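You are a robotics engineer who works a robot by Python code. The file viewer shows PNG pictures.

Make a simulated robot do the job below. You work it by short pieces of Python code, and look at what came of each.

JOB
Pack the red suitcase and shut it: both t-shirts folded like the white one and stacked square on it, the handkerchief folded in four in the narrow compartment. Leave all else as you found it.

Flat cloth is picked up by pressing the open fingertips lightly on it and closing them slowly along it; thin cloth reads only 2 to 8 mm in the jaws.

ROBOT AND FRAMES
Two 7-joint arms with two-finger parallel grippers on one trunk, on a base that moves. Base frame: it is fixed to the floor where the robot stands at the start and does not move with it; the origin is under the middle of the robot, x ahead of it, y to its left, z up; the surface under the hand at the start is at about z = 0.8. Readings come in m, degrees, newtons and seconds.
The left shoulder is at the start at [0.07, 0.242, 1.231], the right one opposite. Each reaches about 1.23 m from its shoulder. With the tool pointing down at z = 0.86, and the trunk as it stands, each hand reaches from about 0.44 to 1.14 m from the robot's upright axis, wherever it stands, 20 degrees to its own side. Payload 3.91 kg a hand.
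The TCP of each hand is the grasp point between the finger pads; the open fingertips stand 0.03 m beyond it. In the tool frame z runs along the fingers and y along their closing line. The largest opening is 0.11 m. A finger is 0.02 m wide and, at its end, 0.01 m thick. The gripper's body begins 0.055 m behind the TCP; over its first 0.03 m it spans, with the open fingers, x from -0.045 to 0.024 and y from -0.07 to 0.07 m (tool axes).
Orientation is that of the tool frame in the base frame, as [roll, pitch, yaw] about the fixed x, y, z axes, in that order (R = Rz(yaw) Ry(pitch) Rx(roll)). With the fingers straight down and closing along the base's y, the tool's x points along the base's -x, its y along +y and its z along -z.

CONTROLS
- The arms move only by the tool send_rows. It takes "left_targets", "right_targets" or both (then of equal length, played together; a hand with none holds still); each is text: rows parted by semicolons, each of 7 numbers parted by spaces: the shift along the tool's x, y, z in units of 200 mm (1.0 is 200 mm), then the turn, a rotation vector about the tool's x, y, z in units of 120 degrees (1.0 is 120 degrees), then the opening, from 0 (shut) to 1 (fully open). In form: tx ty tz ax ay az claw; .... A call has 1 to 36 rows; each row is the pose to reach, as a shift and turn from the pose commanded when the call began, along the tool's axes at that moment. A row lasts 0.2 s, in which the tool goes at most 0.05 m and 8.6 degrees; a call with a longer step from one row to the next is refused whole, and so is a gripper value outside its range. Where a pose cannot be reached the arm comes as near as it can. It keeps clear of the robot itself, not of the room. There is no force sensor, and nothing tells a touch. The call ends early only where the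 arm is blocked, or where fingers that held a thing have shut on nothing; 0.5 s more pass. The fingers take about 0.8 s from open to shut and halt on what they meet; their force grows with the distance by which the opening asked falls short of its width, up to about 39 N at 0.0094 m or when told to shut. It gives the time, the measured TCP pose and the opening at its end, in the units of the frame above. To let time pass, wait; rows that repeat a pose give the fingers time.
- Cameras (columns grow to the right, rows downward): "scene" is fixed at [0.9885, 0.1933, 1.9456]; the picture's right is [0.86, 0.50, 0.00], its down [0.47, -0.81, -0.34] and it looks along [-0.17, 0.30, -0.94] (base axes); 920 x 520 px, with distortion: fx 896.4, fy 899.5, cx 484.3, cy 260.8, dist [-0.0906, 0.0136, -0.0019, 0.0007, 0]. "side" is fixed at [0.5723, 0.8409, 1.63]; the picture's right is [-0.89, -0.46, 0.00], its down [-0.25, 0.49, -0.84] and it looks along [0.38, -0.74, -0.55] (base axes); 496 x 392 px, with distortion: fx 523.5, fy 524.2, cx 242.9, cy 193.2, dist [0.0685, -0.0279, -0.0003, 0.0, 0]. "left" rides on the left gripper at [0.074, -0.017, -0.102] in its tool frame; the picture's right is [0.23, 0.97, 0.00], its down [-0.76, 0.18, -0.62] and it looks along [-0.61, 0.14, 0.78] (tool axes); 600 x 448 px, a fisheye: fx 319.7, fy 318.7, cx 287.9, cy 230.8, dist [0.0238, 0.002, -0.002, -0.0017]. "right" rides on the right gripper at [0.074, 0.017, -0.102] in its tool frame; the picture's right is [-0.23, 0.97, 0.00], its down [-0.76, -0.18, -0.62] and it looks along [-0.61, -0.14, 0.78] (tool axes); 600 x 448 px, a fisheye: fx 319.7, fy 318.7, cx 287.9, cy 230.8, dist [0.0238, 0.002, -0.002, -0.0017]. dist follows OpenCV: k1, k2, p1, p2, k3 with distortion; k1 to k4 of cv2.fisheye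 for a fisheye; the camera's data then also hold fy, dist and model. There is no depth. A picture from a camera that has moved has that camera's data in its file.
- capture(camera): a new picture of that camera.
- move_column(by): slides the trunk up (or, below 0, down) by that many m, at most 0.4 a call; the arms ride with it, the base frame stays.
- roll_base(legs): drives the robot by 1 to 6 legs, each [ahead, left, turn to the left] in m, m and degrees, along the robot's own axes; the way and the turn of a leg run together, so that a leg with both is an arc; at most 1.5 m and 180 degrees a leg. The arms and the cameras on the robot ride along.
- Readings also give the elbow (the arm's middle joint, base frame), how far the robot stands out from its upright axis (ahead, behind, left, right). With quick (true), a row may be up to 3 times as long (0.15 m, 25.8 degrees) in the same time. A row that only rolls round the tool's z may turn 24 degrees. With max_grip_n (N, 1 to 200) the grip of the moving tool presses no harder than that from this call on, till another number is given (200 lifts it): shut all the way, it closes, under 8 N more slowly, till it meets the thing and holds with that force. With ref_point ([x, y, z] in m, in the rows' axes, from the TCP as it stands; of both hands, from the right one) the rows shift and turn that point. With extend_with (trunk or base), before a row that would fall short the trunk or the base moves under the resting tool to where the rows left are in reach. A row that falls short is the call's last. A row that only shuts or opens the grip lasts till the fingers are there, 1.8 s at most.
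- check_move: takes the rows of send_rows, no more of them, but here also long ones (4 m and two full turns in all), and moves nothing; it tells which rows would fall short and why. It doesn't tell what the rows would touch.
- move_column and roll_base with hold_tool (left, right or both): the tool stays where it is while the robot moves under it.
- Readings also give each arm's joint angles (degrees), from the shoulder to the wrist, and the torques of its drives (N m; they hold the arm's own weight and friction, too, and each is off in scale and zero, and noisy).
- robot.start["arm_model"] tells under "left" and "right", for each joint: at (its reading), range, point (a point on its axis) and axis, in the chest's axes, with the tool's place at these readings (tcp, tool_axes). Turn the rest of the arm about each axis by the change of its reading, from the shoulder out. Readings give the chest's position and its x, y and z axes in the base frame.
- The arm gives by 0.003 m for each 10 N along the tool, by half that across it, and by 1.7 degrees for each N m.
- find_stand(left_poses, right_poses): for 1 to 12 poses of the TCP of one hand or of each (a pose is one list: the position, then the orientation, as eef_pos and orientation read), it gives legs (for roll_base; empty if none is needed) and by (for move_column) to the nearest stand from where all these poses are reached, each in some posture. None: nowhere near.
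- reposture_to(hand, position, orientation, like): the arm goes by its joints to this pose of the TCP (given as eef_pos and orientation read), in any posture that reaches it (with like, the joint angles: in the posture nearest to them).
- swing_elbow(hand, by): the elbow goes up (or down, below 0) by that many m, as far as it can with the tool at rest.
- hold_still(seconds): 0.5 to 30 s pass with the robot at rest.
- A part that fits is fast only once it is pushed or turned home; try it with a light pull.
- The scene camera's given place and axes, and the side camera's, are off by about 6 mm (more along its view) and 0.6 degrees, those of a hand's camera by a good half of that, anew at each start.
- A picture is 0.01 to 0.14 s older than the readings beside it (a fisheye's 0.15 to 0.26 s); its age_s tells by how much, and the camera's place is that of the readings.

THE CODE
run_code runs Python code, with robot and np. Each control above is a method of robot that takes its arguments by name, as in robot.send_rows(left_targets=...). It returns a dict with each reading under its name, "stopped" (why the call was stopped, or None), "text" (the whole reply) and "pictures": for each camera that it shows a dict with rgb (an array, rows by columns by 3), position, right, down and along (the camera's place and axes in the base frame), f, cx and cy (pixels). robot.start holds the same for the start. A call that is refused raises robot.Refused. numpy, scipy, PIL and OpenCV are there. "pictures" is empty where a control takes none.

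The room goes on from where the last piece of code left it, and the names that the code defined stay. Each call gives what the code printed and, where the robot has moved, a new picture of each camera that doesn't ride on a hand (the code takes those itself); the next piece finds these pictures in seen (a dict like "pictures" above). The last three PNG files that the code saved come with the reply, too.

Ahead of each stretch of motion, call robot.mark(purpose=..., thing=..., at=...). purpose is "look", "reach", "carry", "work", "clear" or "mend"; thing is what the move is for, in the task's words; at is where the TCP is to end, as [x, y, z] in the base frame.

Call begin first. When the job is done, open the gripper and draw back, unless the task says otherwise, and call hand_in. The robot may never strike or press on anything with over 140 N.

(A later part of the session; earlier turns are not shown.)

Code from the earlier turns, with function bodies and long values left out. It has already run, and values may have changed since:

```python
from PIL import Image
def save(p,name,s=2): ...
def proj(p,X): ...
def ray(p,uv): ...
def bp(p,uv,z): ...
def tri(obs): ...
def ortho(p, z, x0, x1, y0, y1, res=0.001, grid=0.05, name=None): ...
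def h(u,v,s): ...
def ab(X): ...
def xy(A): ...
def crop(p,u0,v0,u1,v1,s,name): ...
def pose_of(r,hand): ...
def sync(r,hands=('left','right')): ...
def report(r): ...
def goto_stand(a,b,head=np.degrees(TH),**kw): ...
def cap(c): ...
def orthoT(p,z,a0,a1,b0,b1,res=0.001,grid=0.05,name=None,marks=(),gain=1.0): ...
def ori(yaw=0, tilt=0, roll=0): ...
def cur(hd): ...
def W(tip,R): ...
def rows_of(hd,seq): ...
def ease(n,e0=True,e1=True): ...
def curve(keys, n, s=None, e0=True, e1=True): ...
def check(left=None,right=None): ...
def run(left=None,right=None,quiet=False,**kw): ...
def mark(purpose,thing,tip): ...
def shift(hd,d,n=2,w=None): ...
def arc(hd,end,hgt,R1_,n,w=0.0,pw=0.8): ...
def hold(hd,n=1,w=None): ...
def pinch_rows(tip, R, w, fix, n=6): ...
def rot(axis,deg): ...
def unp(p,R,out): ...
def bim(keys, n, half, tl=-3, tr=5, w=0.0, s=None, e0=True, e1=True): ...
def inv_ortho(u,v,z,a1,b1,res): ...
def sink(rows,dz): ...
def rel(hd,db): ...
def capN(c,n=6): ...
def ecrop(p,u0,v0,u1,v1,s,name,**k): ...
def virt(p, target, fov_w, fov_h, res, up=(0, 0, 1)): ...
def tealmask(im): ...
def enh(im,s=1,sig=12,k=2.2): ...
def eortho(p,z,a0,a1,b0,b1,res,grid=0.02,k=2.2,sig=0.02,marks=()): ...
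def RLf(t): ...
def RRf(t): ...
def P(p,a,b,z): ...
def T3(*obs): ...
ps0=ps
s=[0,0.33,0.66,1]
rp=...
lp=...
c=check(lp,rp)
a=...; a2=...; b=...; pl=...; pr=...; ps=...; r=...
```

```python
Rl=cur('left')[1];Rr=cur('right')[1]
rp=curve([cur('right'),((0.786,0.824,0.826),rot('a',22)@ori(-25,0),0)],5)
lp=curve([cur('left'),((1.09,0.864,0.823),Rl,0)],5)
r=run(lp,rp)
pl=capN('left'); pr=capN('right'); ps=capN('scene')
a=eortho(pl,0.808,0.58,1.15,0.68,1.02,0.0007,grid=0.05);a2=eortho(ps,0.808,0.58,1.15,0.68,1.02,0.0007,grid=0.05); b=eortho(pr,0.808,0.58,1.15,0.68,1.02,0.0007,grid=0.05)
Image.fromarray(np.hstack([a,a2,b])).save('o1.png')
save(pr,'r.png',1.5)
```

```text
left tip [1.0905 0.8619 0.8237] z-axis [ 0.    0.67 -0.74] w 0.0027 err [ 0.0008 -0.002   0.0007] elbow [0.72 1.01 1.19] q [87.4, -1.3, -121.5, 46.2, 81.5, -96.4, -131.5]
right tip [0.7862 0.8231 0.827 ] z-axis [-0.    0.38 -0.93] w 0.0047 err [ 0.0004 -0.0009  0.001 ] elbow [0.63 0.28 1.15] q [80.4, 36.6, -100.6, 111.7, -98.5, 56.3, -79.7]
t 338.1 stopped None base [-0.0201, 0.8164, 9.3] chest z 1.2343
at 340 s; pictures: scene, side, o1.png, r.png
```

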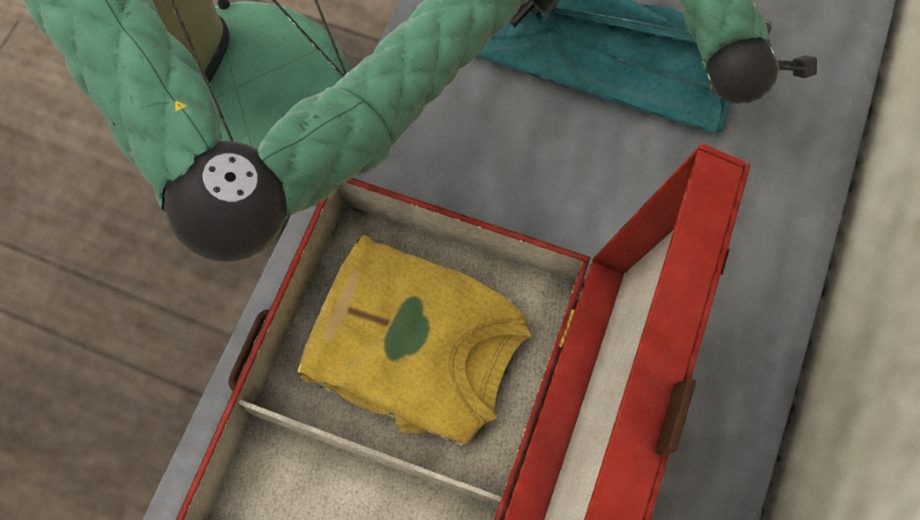

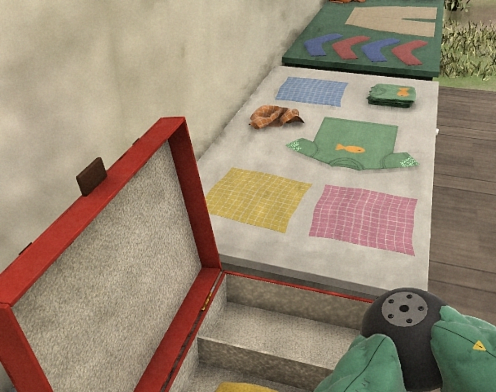

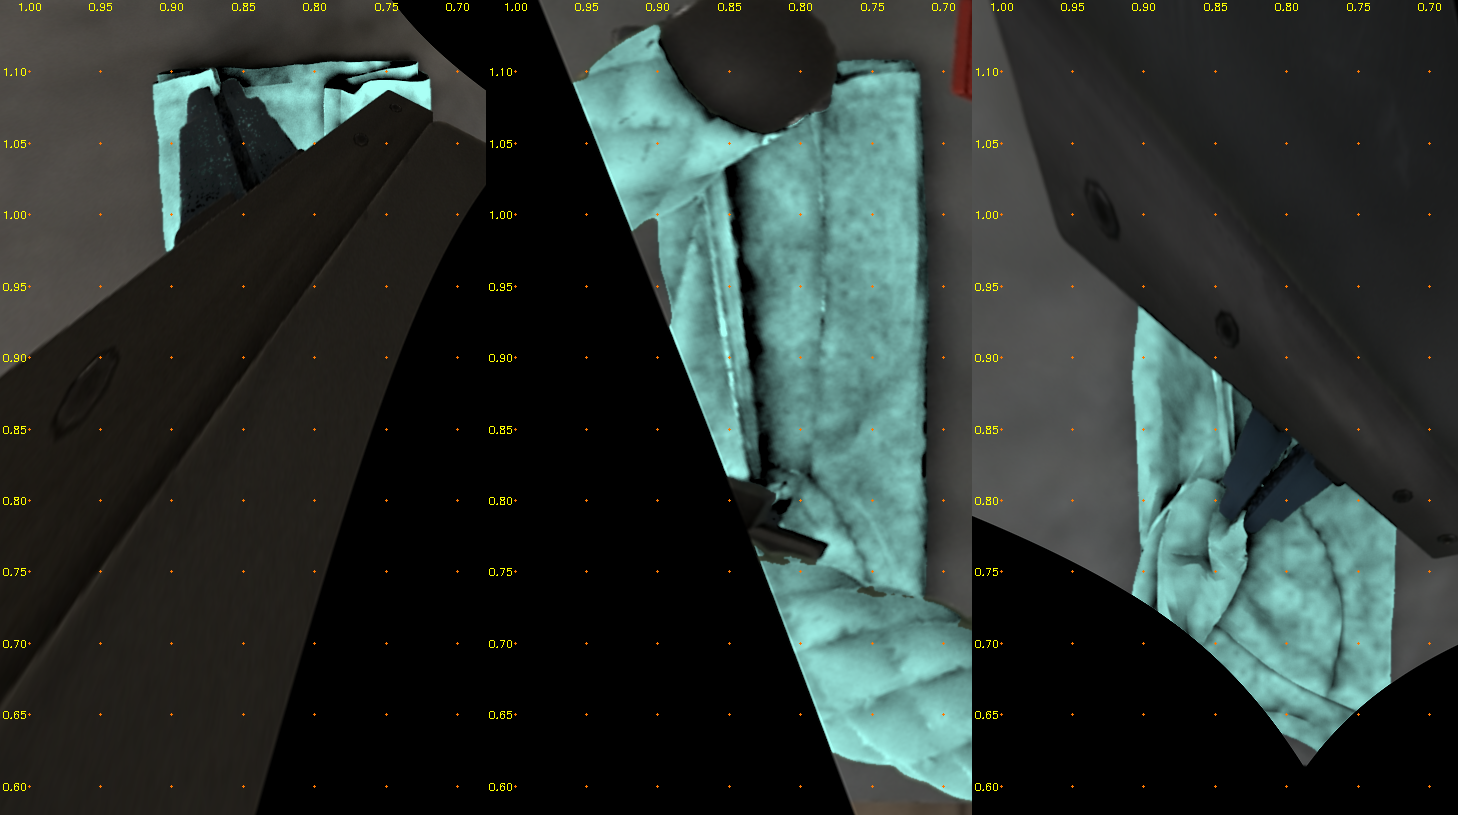

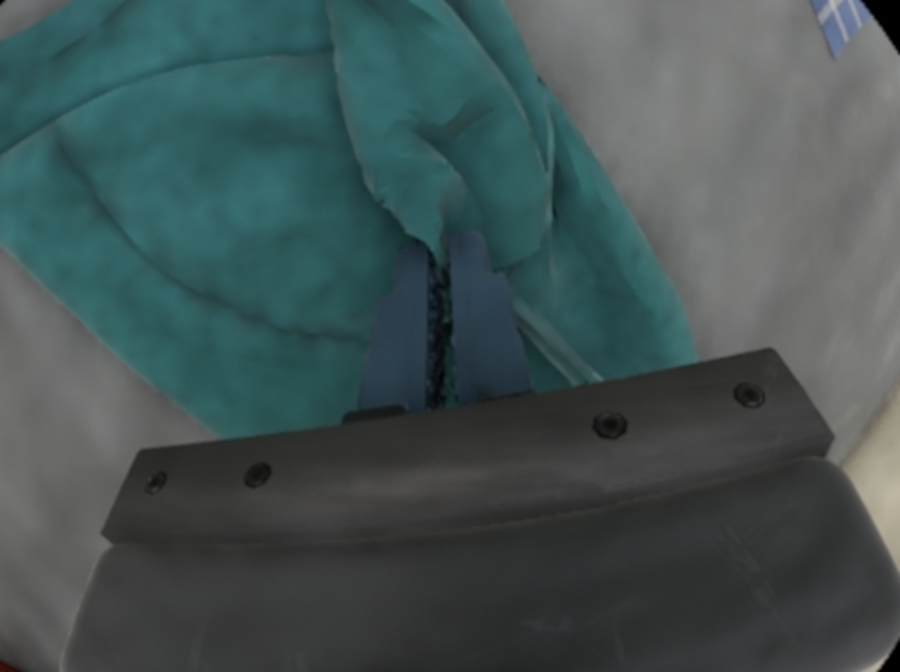

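```python
Rl=cur('left')[1];Rr=cur('right')[1]
mark('clear','teal t-shirt, left side',[1.06,0.90,0.96])
lp=curve([cur('left'),([1.088,0.859,0.821],Rl,0.0),([1.086,0.853,0.825],Rl,0.022),([1.085,0.843,0.831],Rl,0.025),([1.082,0.828,0.87],rot('a',28)@ori(-175,0),0.036),([1.06,0.905,0.96],ori(-105,-2),0.042)],20,s=[0,0.05,0.17,0.25,0.42,1],e0=False)
rp=curve([cur('right'),([0.786,0.822,0.822],Rr,0.0),([0.785,0.819,0.825],Rr,0.024),([0.783,0.812,0.835],Rr,0.028),([0.778,0.797,0.87],rot('a',15)@ori(-27,0),0.034),([0.76,0.78,0.95],ori(-35,6),0.04)],20,s=[0,0.05,0.17,0.25,0.42,1],e0=False)
c=check(lp,rp)
if 'every row' in c['text']:
    r=run(lp,rp)
    pl=capN('left'); pr=capN('right'); ps=capN('scene')
    a=eortho(pl,0.808,0.58,1.15,0.68,1.02,0.0007,grid=0.05);a2=eortho(ps,0.808,0.58,1.15,0.68,1.02,0.0007,grid=0.05); b=eortho(pr,0.808,0.58,1.15,0.68,1.02,0.0007,grid=0.05)
    Image.fromarray(np.hstack([a,a2,b])).save('o1.png')
    save(pl,'l.png',2); save(pr,'r.png',2)
```

```text
left step [np.float64(0.018118472784155903), np.float64(7.479446890057671)]
right step [np.float64(0.014876857375890359), np.float64(2.6478323158109816)]
every row is in reach
left tip [1.0599 0.9055 0.9607] z-axis [-0.01 -0.03 -1.  ] w 0.0417 err [-0.0001  0.0006  0.0007] elbow [0.69 1.25 1.26] q [94.0, 25.2, -101.8, 73.3, 97.8, -80.0, -58.1]
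right tip [0.7599 0.7803 0.9506] z-axis [-0.08  0.06 -0.99] w 0.0386 err [-0.0002  0.0002  0.0006] elbow [0.65 0.29 1.25] q [93.2, 35.3, -100.3, 115.7, -86.6, 78.3, -65.5]
t 345.4 stopped None base [-0.0201, 0.8164, 9.3] chest z 1.2344
at 345 s; pictures: scene, side, o1.png, l.png, r.png
```

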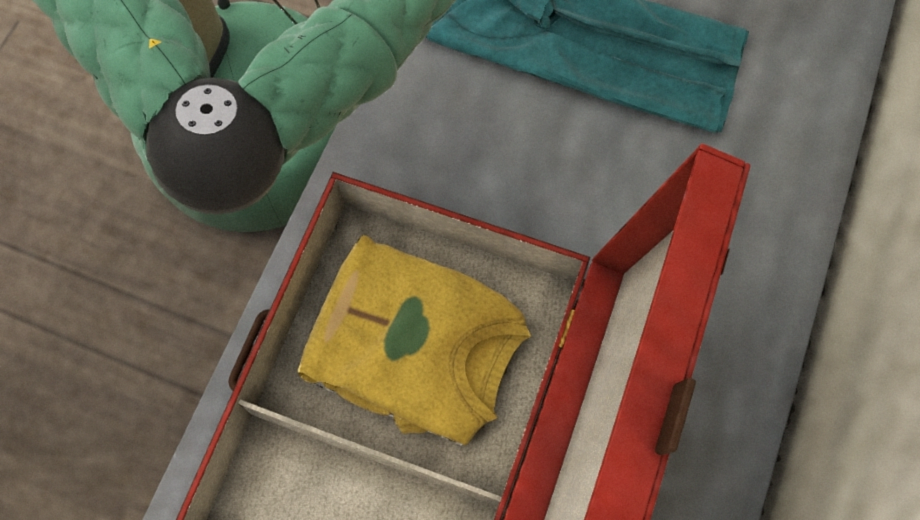

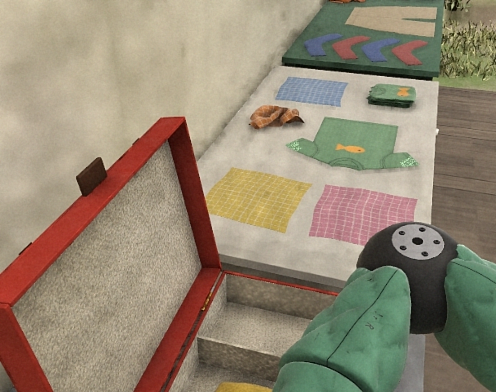

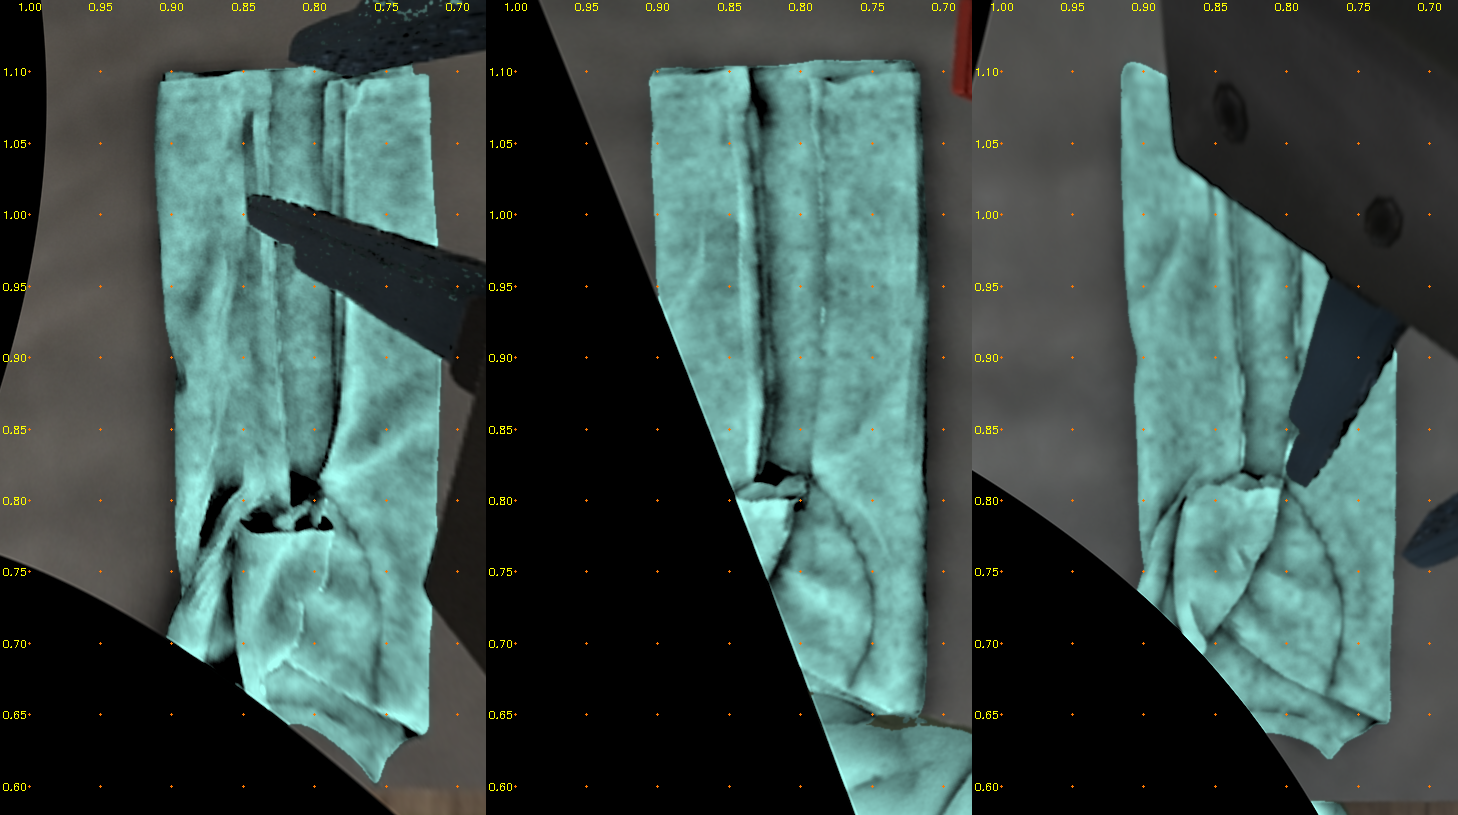

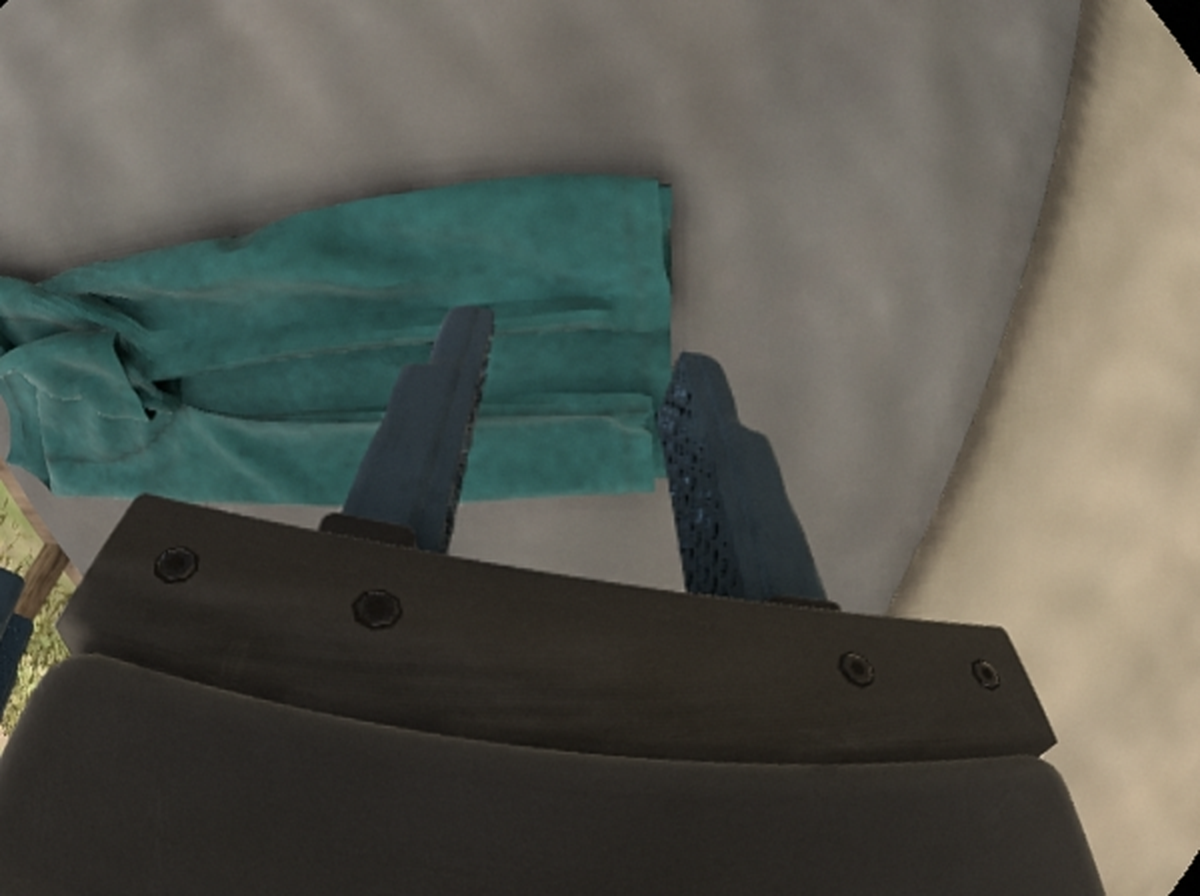

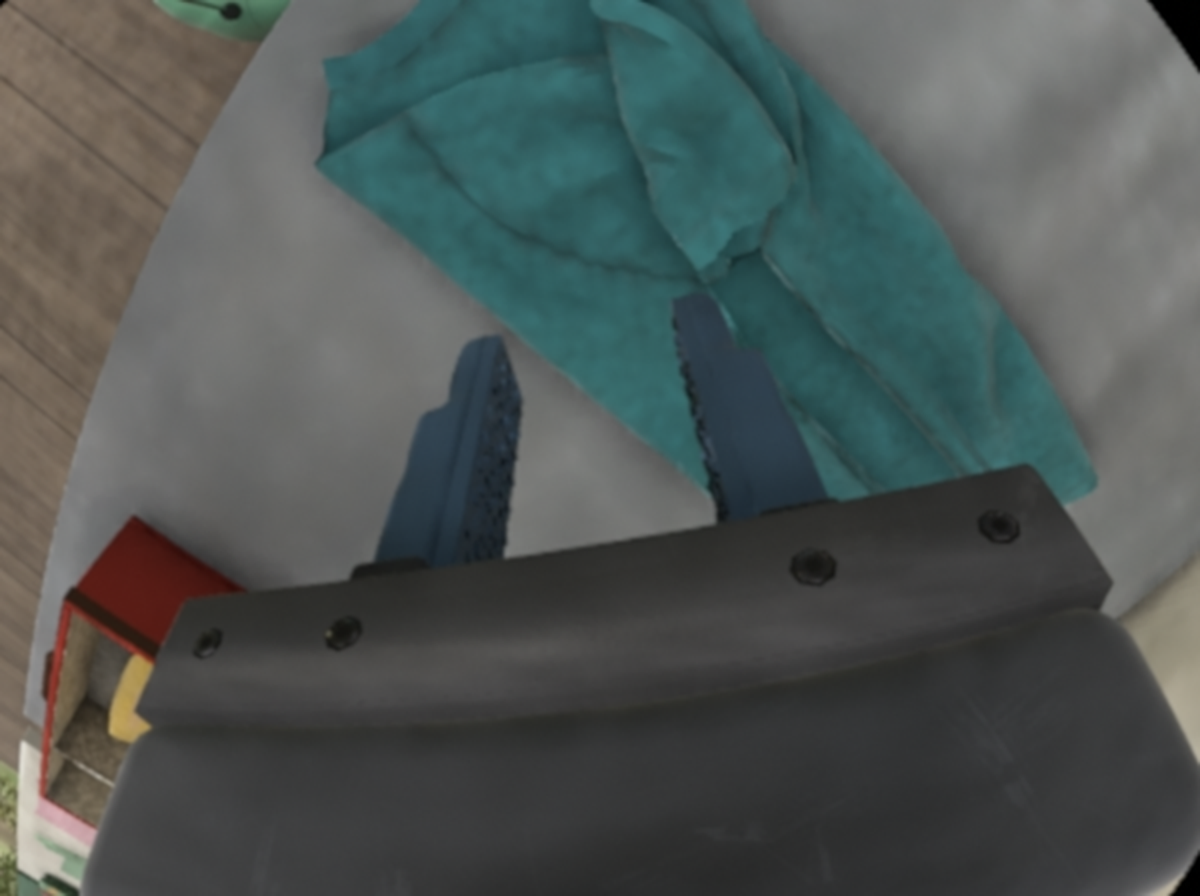

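```python
def T3(*obs):
    X,e=tri([(p,P(p,a,b,z)) for p,a,b,z in obs]); return np.round(ab(X),4),e
print(T3((pl,0.778,0.787,0.808),(pr,0.808,0.805,0.808)))
print(T3((pl,0.776,0.856,0.808),(pr,0.803,0.87,0.808)))
print(T3((pl,0.666,0.836,0.808),(pr,0.697,0.857,0.808)))
print(T3((pl,0.604,0.757,0.808),(pr,0.62,0.77,0.808)))
a=eortho(pl,0.825,0.6,0.86,0.7,0.94,0.0004,grid=0.02);b=eortho(pr,0.825,0.6,0.86,0.7,0.94,0.0004,grid=0.02)
Image.fromarray(np.hstack([a,b])).save('o1.png')
```

```text
(array([0.8014, 0.8054, 0.8316]), [array([-0.8, -1.2]), array([-0.7,  2. ])])
(array([0.797 , 0.8662, 0.829 ]), [array([-0.4, -0.4]), array([-0.3,  0.8])])
(array([0.7003, 0.8518, 0.8336]), [array([-1.6, -1.4]), array([-1.1,  3.5])])
(array([0.626 , 0.7707, 0.8221]), [array([-1.1, -1.1]), array([-0.6,  2.9])])
at 345 s; pictures: o1.png
```

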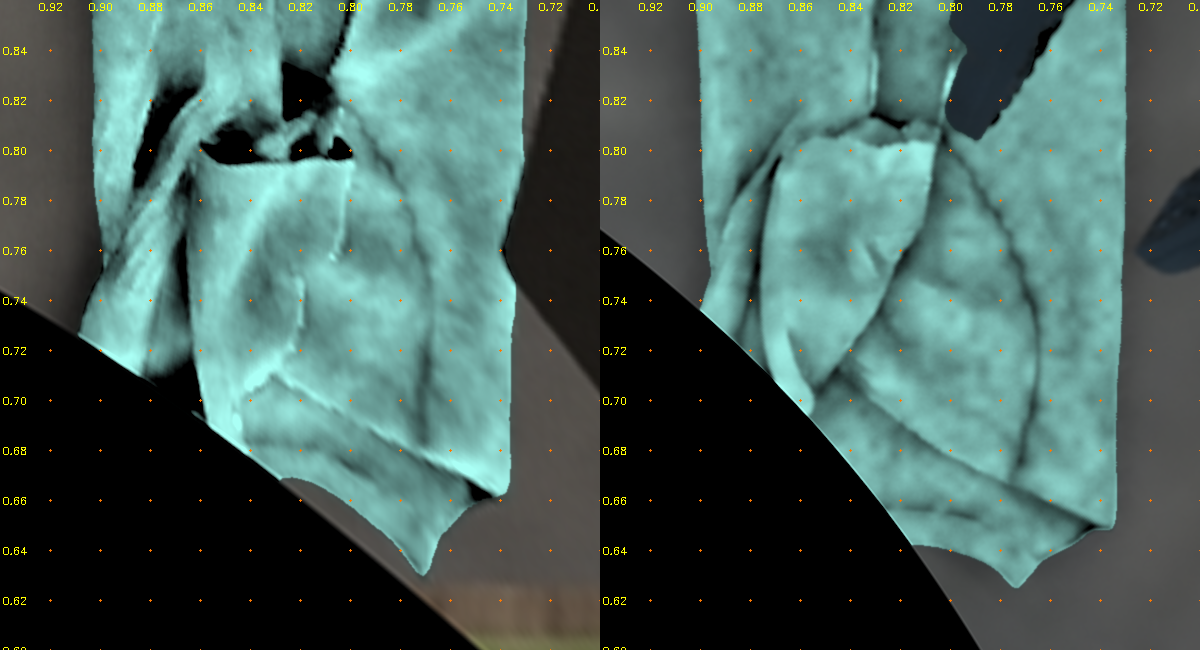

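```python
Rp=rot('z',-18)@rot('a',25)@ori(0,0)
tip=np.array([0.786,0.812,0.8225]); end=np.array([0.790,0.825,0.822]); n=5
mark('reach','teal t-shirt, pleated left sleeve',tip)
rp=curve([cur('right'),(tip-0.04*Rp[:,2],Rp,0.03),(tip,Rp,0.03)],8)
cl=[(tip+(end-tip)*(i/n),Rp,0.03*(1-i/n) if 0.03*(1-i/n)>0.009 else 0.0) for i in range(1,n+1)]+[(end,Rp,0.0)]
r=run(right=rp+cl)
pl=capN('left'); pr=capN('right')
a=eortho(pl,0.825,0.6,0.86,0.7,0.94,0.0004,grid=0.02)
Image.fromarray(a).save('o1.png'); save(pr,'r.png',1.5)
```

```text
left tip [1.06   0.905  0.9607] z-axis [-0.01 -0.03 -1.  ] w 0.0417 err [ 0.0001 -0.      0.0007] elbow [0.69 1.25 1.26] q [94.0, 25.1, -101.8, 73.3, 97.8, -80.0, -58.2]
right tip [0.7901 0.8251 0.8231] z-axis [ 0.13  0.4  -0.91] w 0.0039 err [0.     0.0001 0.0011] elbow [0.63 0.27 1.15] q [80.2, 37.7, -102.0, 114.6, -109.7, 52.2, -80.4]
t 348.6 stopped None base [-0.0201, 0.8164, 9.3] chest z 1.2344
at 349 s; pictures: scene, side, o1.png, r.png
```

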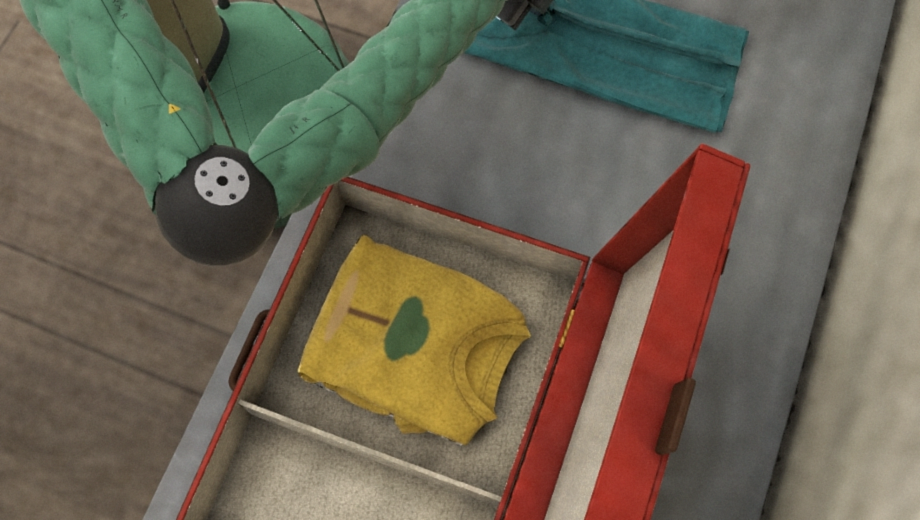

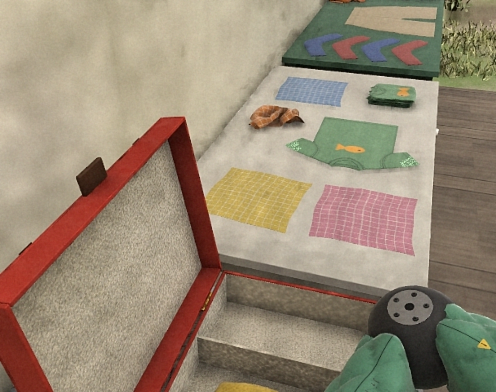

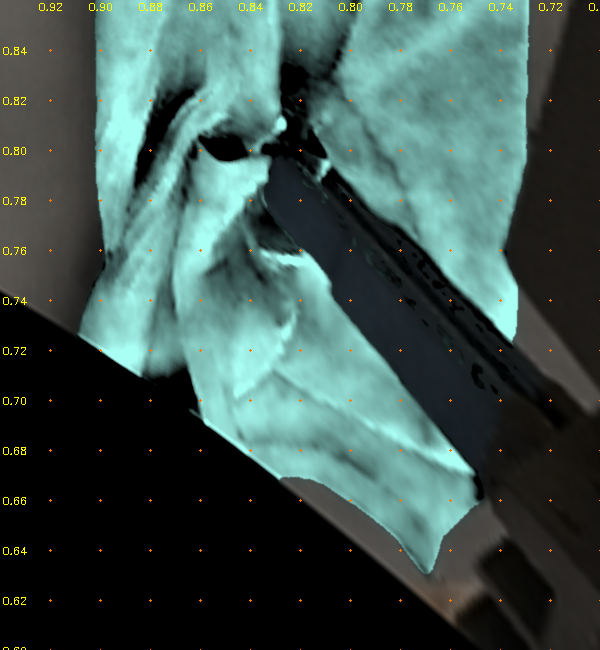

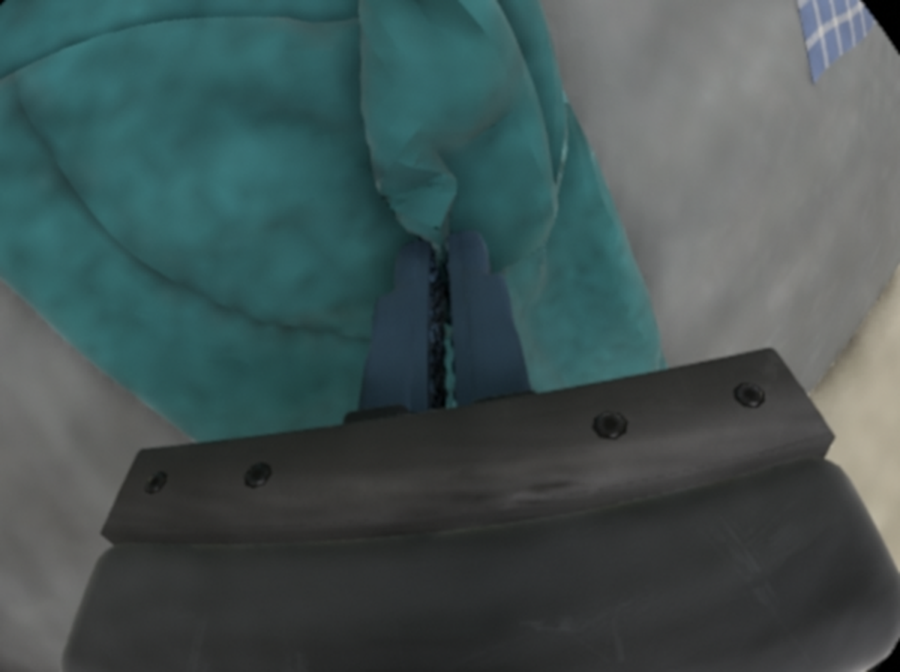

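```python
mark('work','teal t-shirt, spread the left sleeve',(0.738,0.772,0.83))
rp=curve([cur('right'),((0.778,0.815,0.84),rot('z',-25)@rot('a',25)@ori(0,0),0),((0.758,0.797,0.846),rot('z',-35)@rot('a',25)@ori(0,0),0)],5)
r=run(right=rp)
pl=capN('left'); pr=capN('right')
a=eortho(pl,0.825,0.6,0.9,0.7,0.94,0.0004,grid=0.02)
Image.fromarray(a).save('o1.png'); save(pr,'r.png',1.5)
```

```text
left tip [1.0601 0.9049 0.9607] z-axis [-0.01 -0.03 -1.  ] w 0.0417 err [ 0.0002 -0.0001  0.0007] elbow [0.69 1.25 1.26] q [93.9, 25.1, -101.8, 73.2, 97.9, -80.0, -58.2]
right tip [0.7587 0.7969 0.8464] z-axis [ 0.24  0.35 -0.9 ] w 0.0039 err [ 0.0008 -0.0001  0.0003] elbow [0.6  0.24 1.15] q [79.0, 41.6, -99.9, 122.9, -120.9, 58.5, -56.2]
t 350.1 stopped None base [-0.0201, 0.8164, 9.3] chest z 1.2344
at 350 s; pictures: scene, side, o1.png, r.png
```

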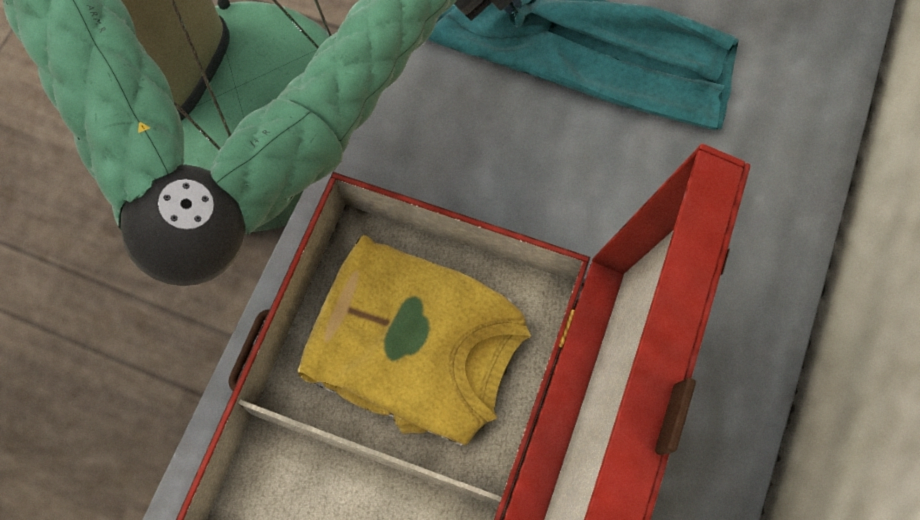

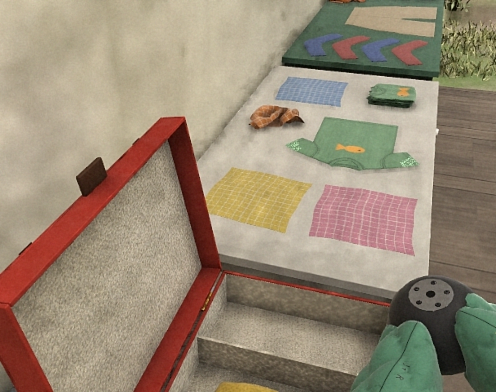

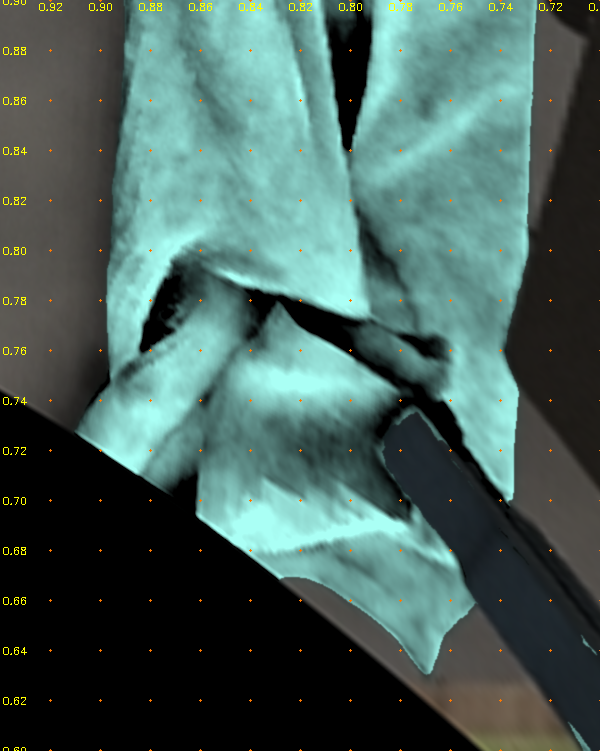

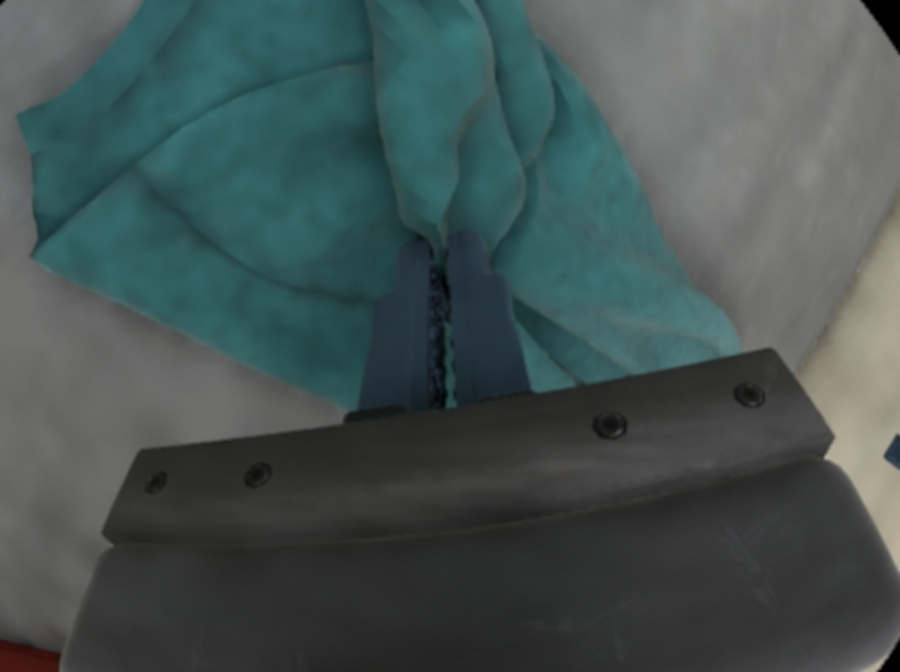

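```python
mark('mend','teal t-shirt, ease the left flap back',(0.80,0.832,0.826))
rp=curve([cur('right'),((0.782,0.818,0.838),rot('z',-25)@rot('a',25)@ori(0,0),0),((0.802,0.833,0.826),rot('z',-18)@rot('a',25)@ori(0,0),0)],6)
r=run(right=rp)
pl=capN('left'); pr=capN('right'); ps=capN('scene')
a=eortho(pl,0.81,0.58,1.15,0.68,1.02,0.0007,grid=0.05);a2=eortho(ps,0.81,0.58,1.15,0.68,1.02,0.0007,grid=0.05); b=eortho(pr,0.81,0.58,1.15,0.68,1.02,0.0007,grid=0.05)
Image.fromarray(np.hstack([a,a2,b])).save('o1.png'); save(pl,'l.png',2)
```

```text
left tip [1.06   0.905  0.9606] z-axis [-0.01 -0.03 -1.  ] w 0.0417 err [0.0001 0.0001 0.0006] elbow [0.69 1.25 1.26] q [94.0, 25.1, -101.8, 73.3, 97.8, -80.0, -58.1]
right tip [0.8026 0.8334 0.827 ] z-axis [ 0.13  0.4  -0.91] w 0.0039 err [0.0006 0.0005 0.001 ] elbow [0.63 0.28 1.15] q [80.6, 36.5, -101.7, 112.9, -108.2, 52.4, -81.4]
t 352.1 stopped None base [-0.0201, 0.8164, 9.3] chest z 1.2343
at 352 s; pictures: scene, side, o1.png, l.png
```

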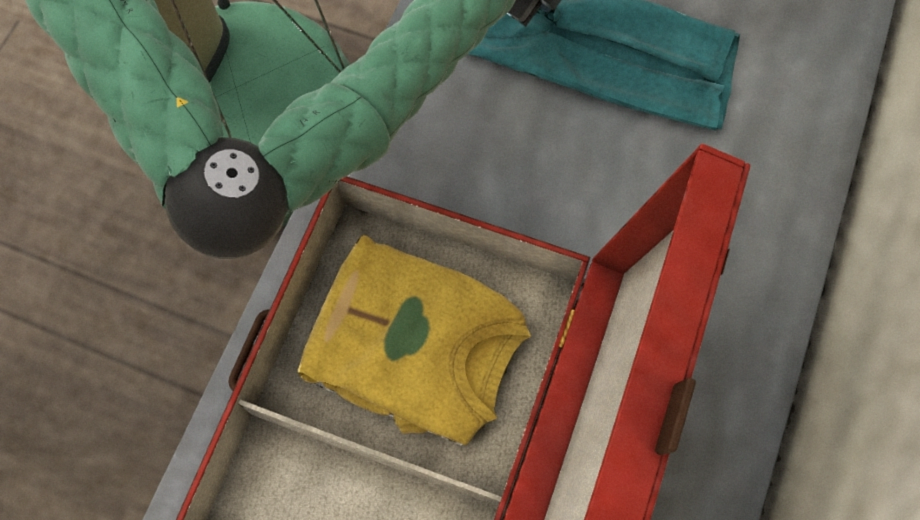

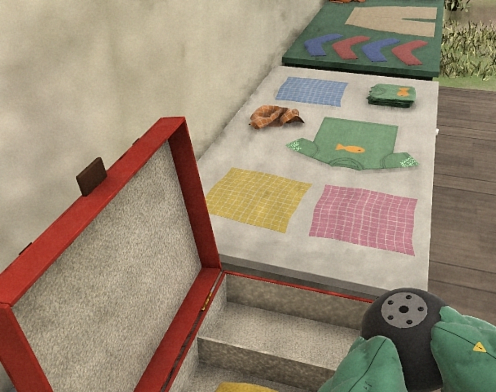

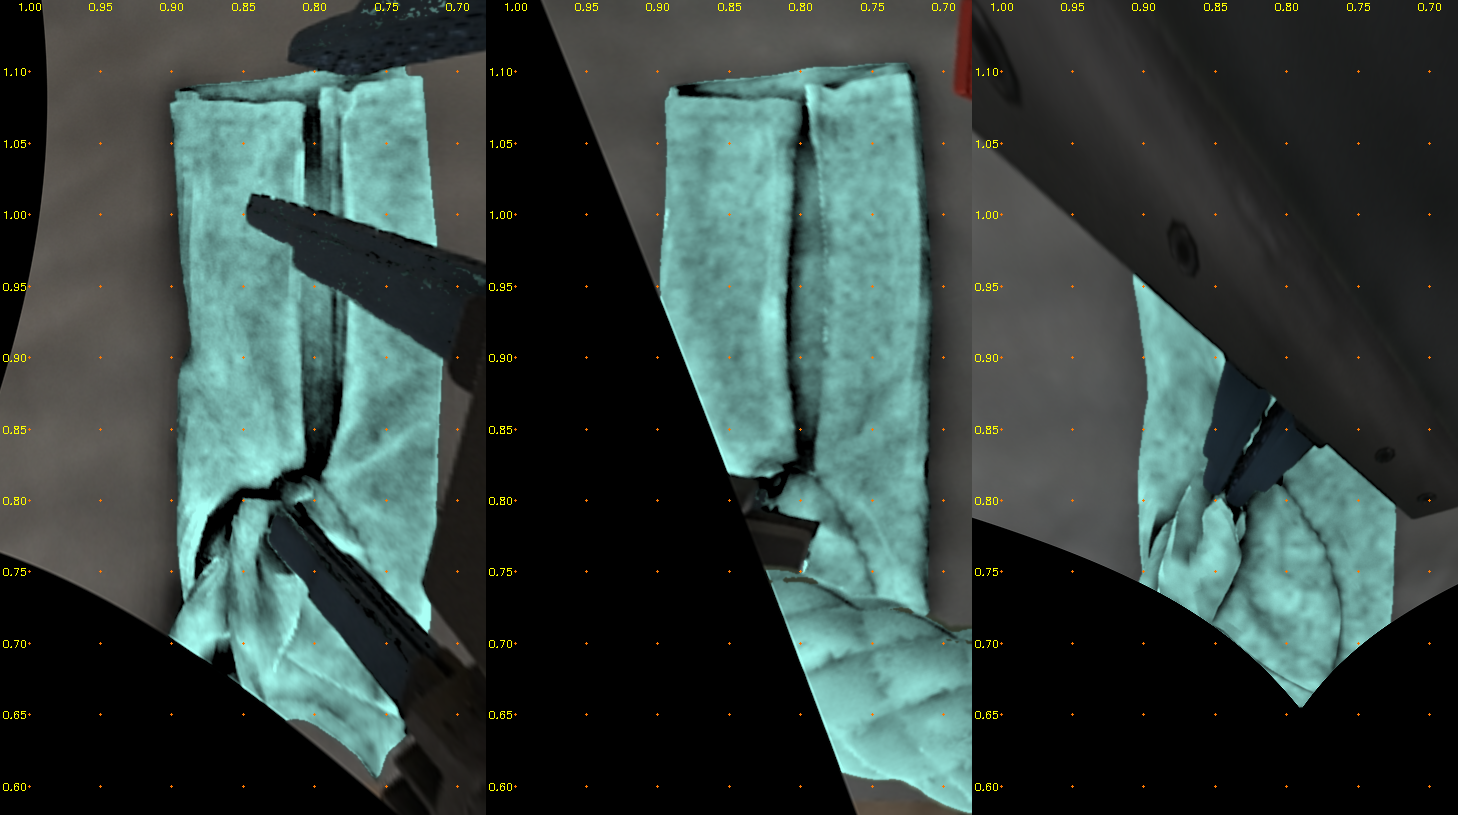

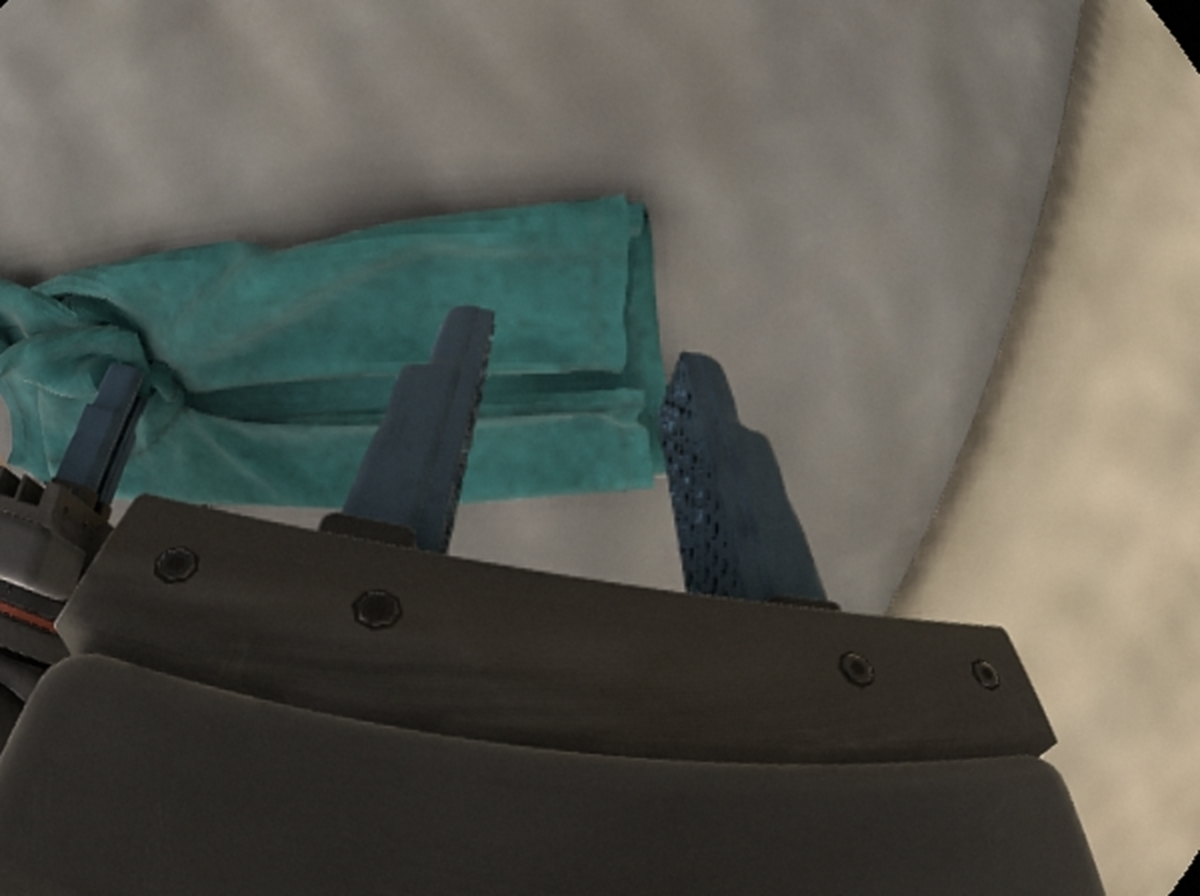

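```python
tR,Rr,_=cur('right')
mark('mend','teal t-shirt, take the left flap anew',(0.755,0.805,0.885))
rp=curve([cur('right'),(tR+[0,-0.002,0.001],Rr,0.022),(tR+[-0.001,-0.005,0.004],Rr,0.028),(tR+[-0.008,-0.018,0.035],Rr,0.03),((0.755,0.805,0.885),rot('z',-20)@rot('a',25)@ori(0,0),0.03)],13,s=[0,0.2,0.33,0.62,1],e0=False)
lp=curve([cur('left'),((1.06,0.825,0.885),ori(-180,0),0.03)],13)
c=check(lp,rp)
if 'every row' in c['text']:
    pl0=pl
    r=run(lp,rp)
    pl=capN('left'); pr=capN('right'); ps=capN('scene')
    a=eortho(pl,0.81,0.58,1.15,0.68,1.02,0.0007,grid=0.05);a2=eortho(ps,0.81,0.58,1.15,0.68,1.02,0.0007,grid=0.05); b=eortho(pr,0.81,0.58,1.15,0.68,1.02,0.0007,grid=0.05)
    Image.fromarray(np.hstack([a,a2,b])).save('o1.png'); ecrop(pr,100,0,500,260,3,'r.png')
```

```text
left step [np.float64(0.010606744747036219), np.float64(7.205188244738632)]
right step [np.float64(0.012159649009403405), np.float64(0.3984110385411434)]
every row is in reach
left tip [1.0606 0.8252 0.8858] z-axis [ 0.  0. -1.] w 0.03 err [0.0006 0.0002 0.0008] elbow [0.71 1.18 1.22] q [89.1, 17.3, -102.6, 68.3, 93.6, -77.3, -129.4]
right tip [0.755  0.8045 0.8857] z-axis [ 0.14  0.4  -0.91] w 0.0289 err [ 0.0002 -0.0006  0.0007] elbow [0.61 0.24 1.18] q [83.8, 41.6, -100.4, 122.3, -108.4, 55.8, -75.3]
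t 355.8 stopped None base [-0.0201, 0.8164, 9.3] chest z 1.2356
at 356 s; pictures: scene, side, o1.png, r.png
```

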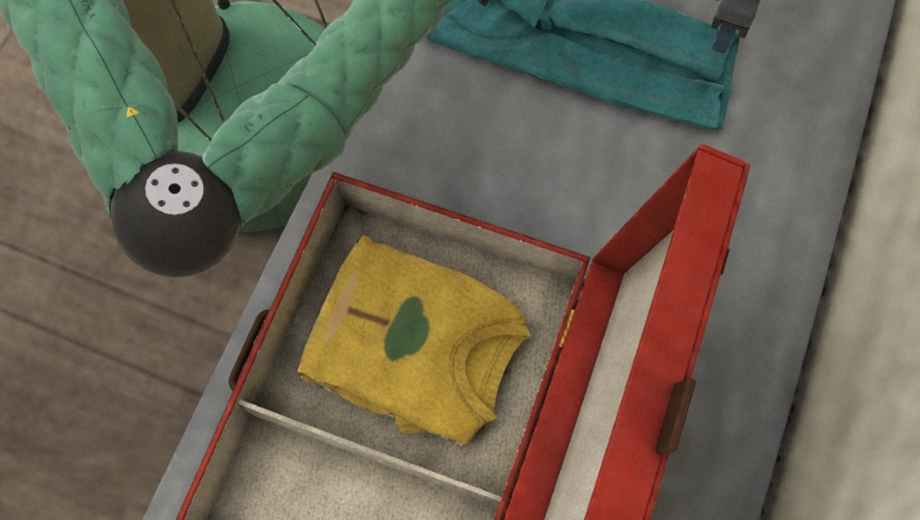

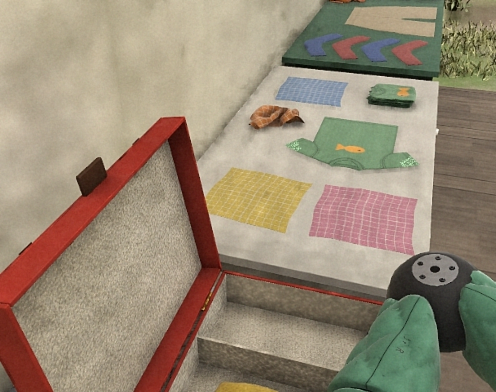

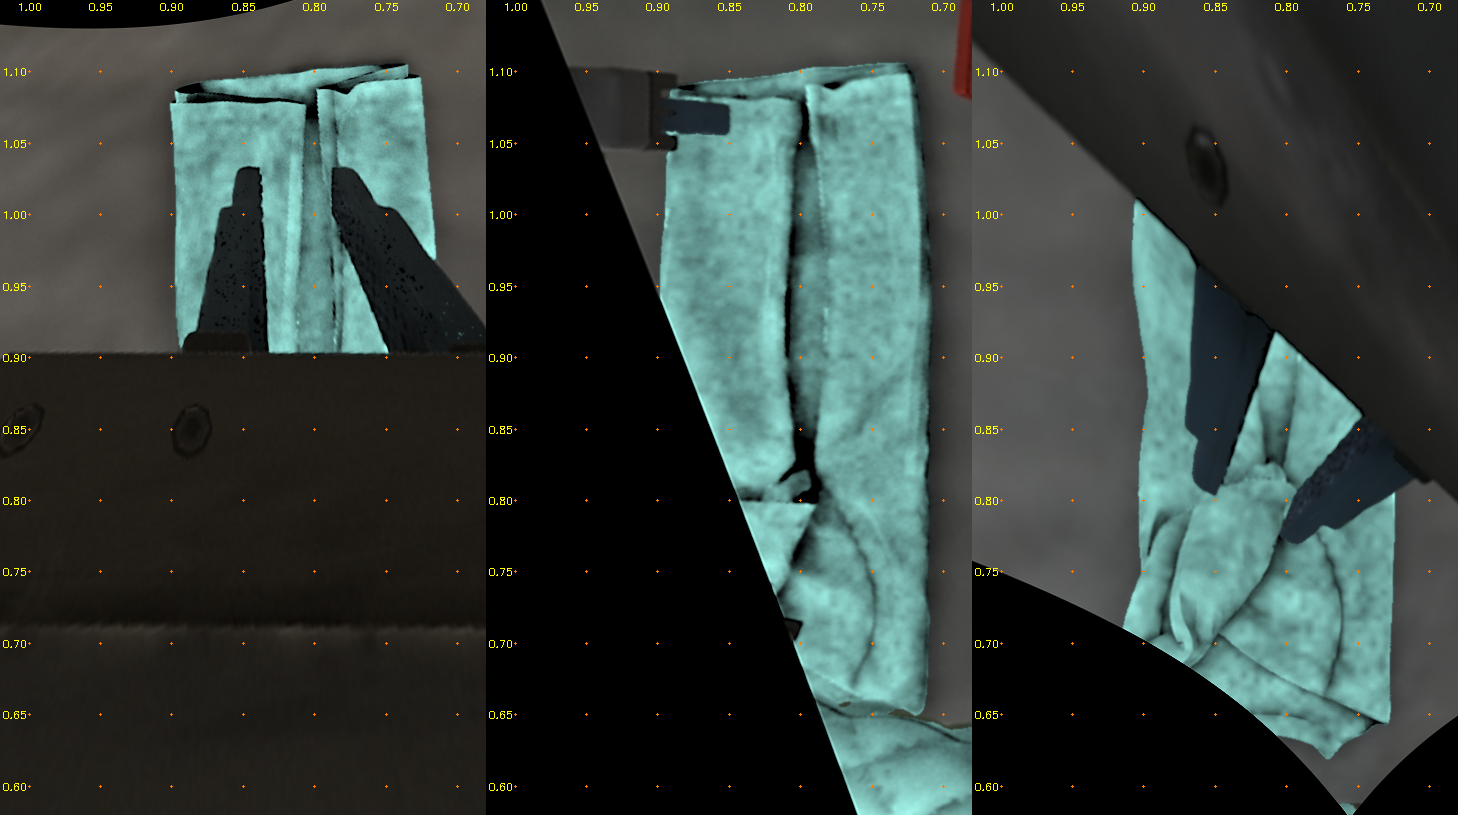

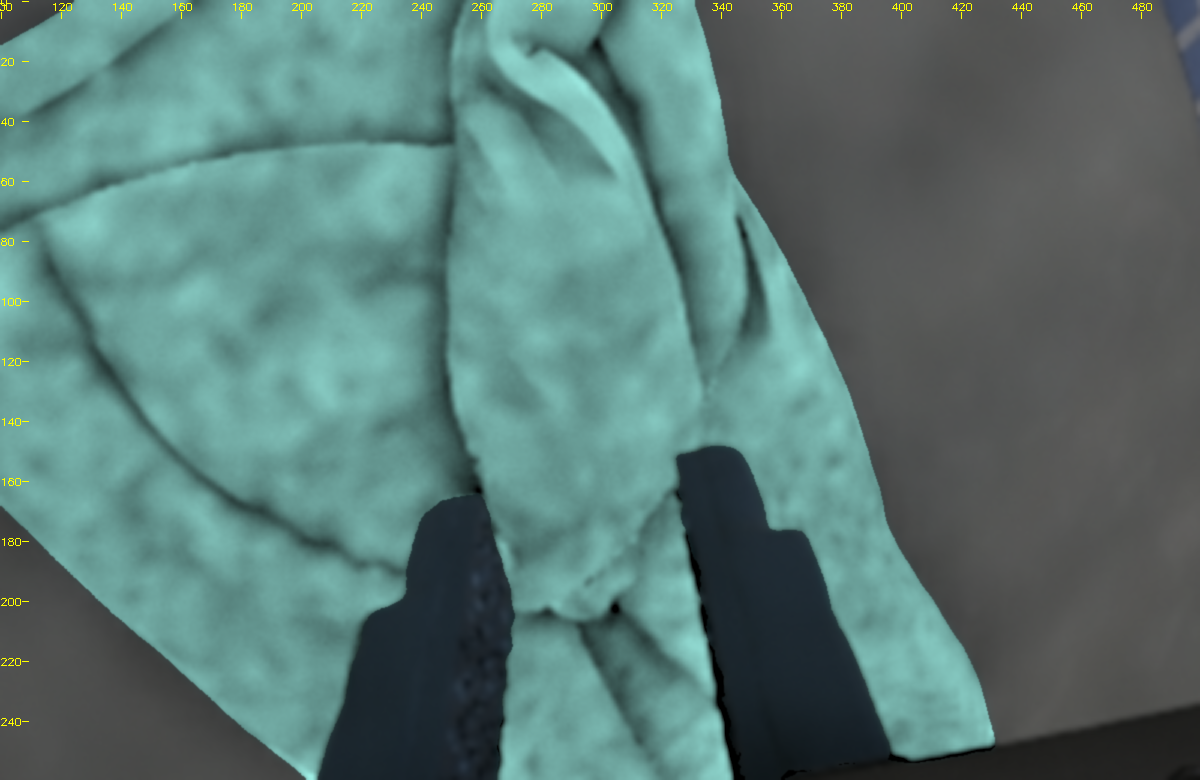

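```python
Rp=rot('z',-25)@rot('a',25)@ori(0,0)
tip=np.array([0.754,0.808,0.8245]); end=np.array([0.759,0.820,0.824]); n=6
Rl=ori(-180,0); tl=np.array([1.058,0.8235,0.8025]); wl=0.03
mark('mend','teal t-shirt, take the left flap anew',tip)
rp=curve([cur('right'),(tip-0.03*Rp[:,2],Rp,0.03),(tip,Rp,0.03)],7)+[(tip,Rp,0.03)]
rp+=[(tip+(end-tip)*(i/n),Rp,0.03*(1-i/n) if 0.03*(1-i/n)>0.009 else 0.0) for i in range(1,n+1)]+[(end,Rp,0.0)]
lp=curve([cur('left'),(tl+[0,0,0.025],Rl,wl),(tl,Rl,wl)],7)+[(tl,Rl,wl)]+pinch_rows(tl,Rl,wl,[0,0.85,0],6)
r=run(lp,rp)
pl=capN('left',3); pr=capN('right',3)
save(pl,'l.png',1.5); save(pr,'r.png',1.5)
```

```text
left tip [1.0582 0.8344 0.8039] z-axis [-0. -0. -1.] w 0.0035 err [ 0.0003 -0.0005  0.002 ] elbow [0.71 1.18 1.17] q [84.3, 16.8, -103.8, 65.7, 91.1, -73.3, -130.6]
right tip [0.759  0.8194 0.8249] z-axis [ 0.18  0.39 -0.9 ] w 0.0027 err [ 0.0001 -0.0007  0.0008] elbow [0.62 0.26 1.14] q [79.3, 39.0, -102.1, 119.6, -116.9, 54.3, -67.8]
t 359.2 stopped None base [-0.0201, 0.8164, 9.3] chest z 1.2349
at 359 s; pictures: scene, side, l.png, r.png
```

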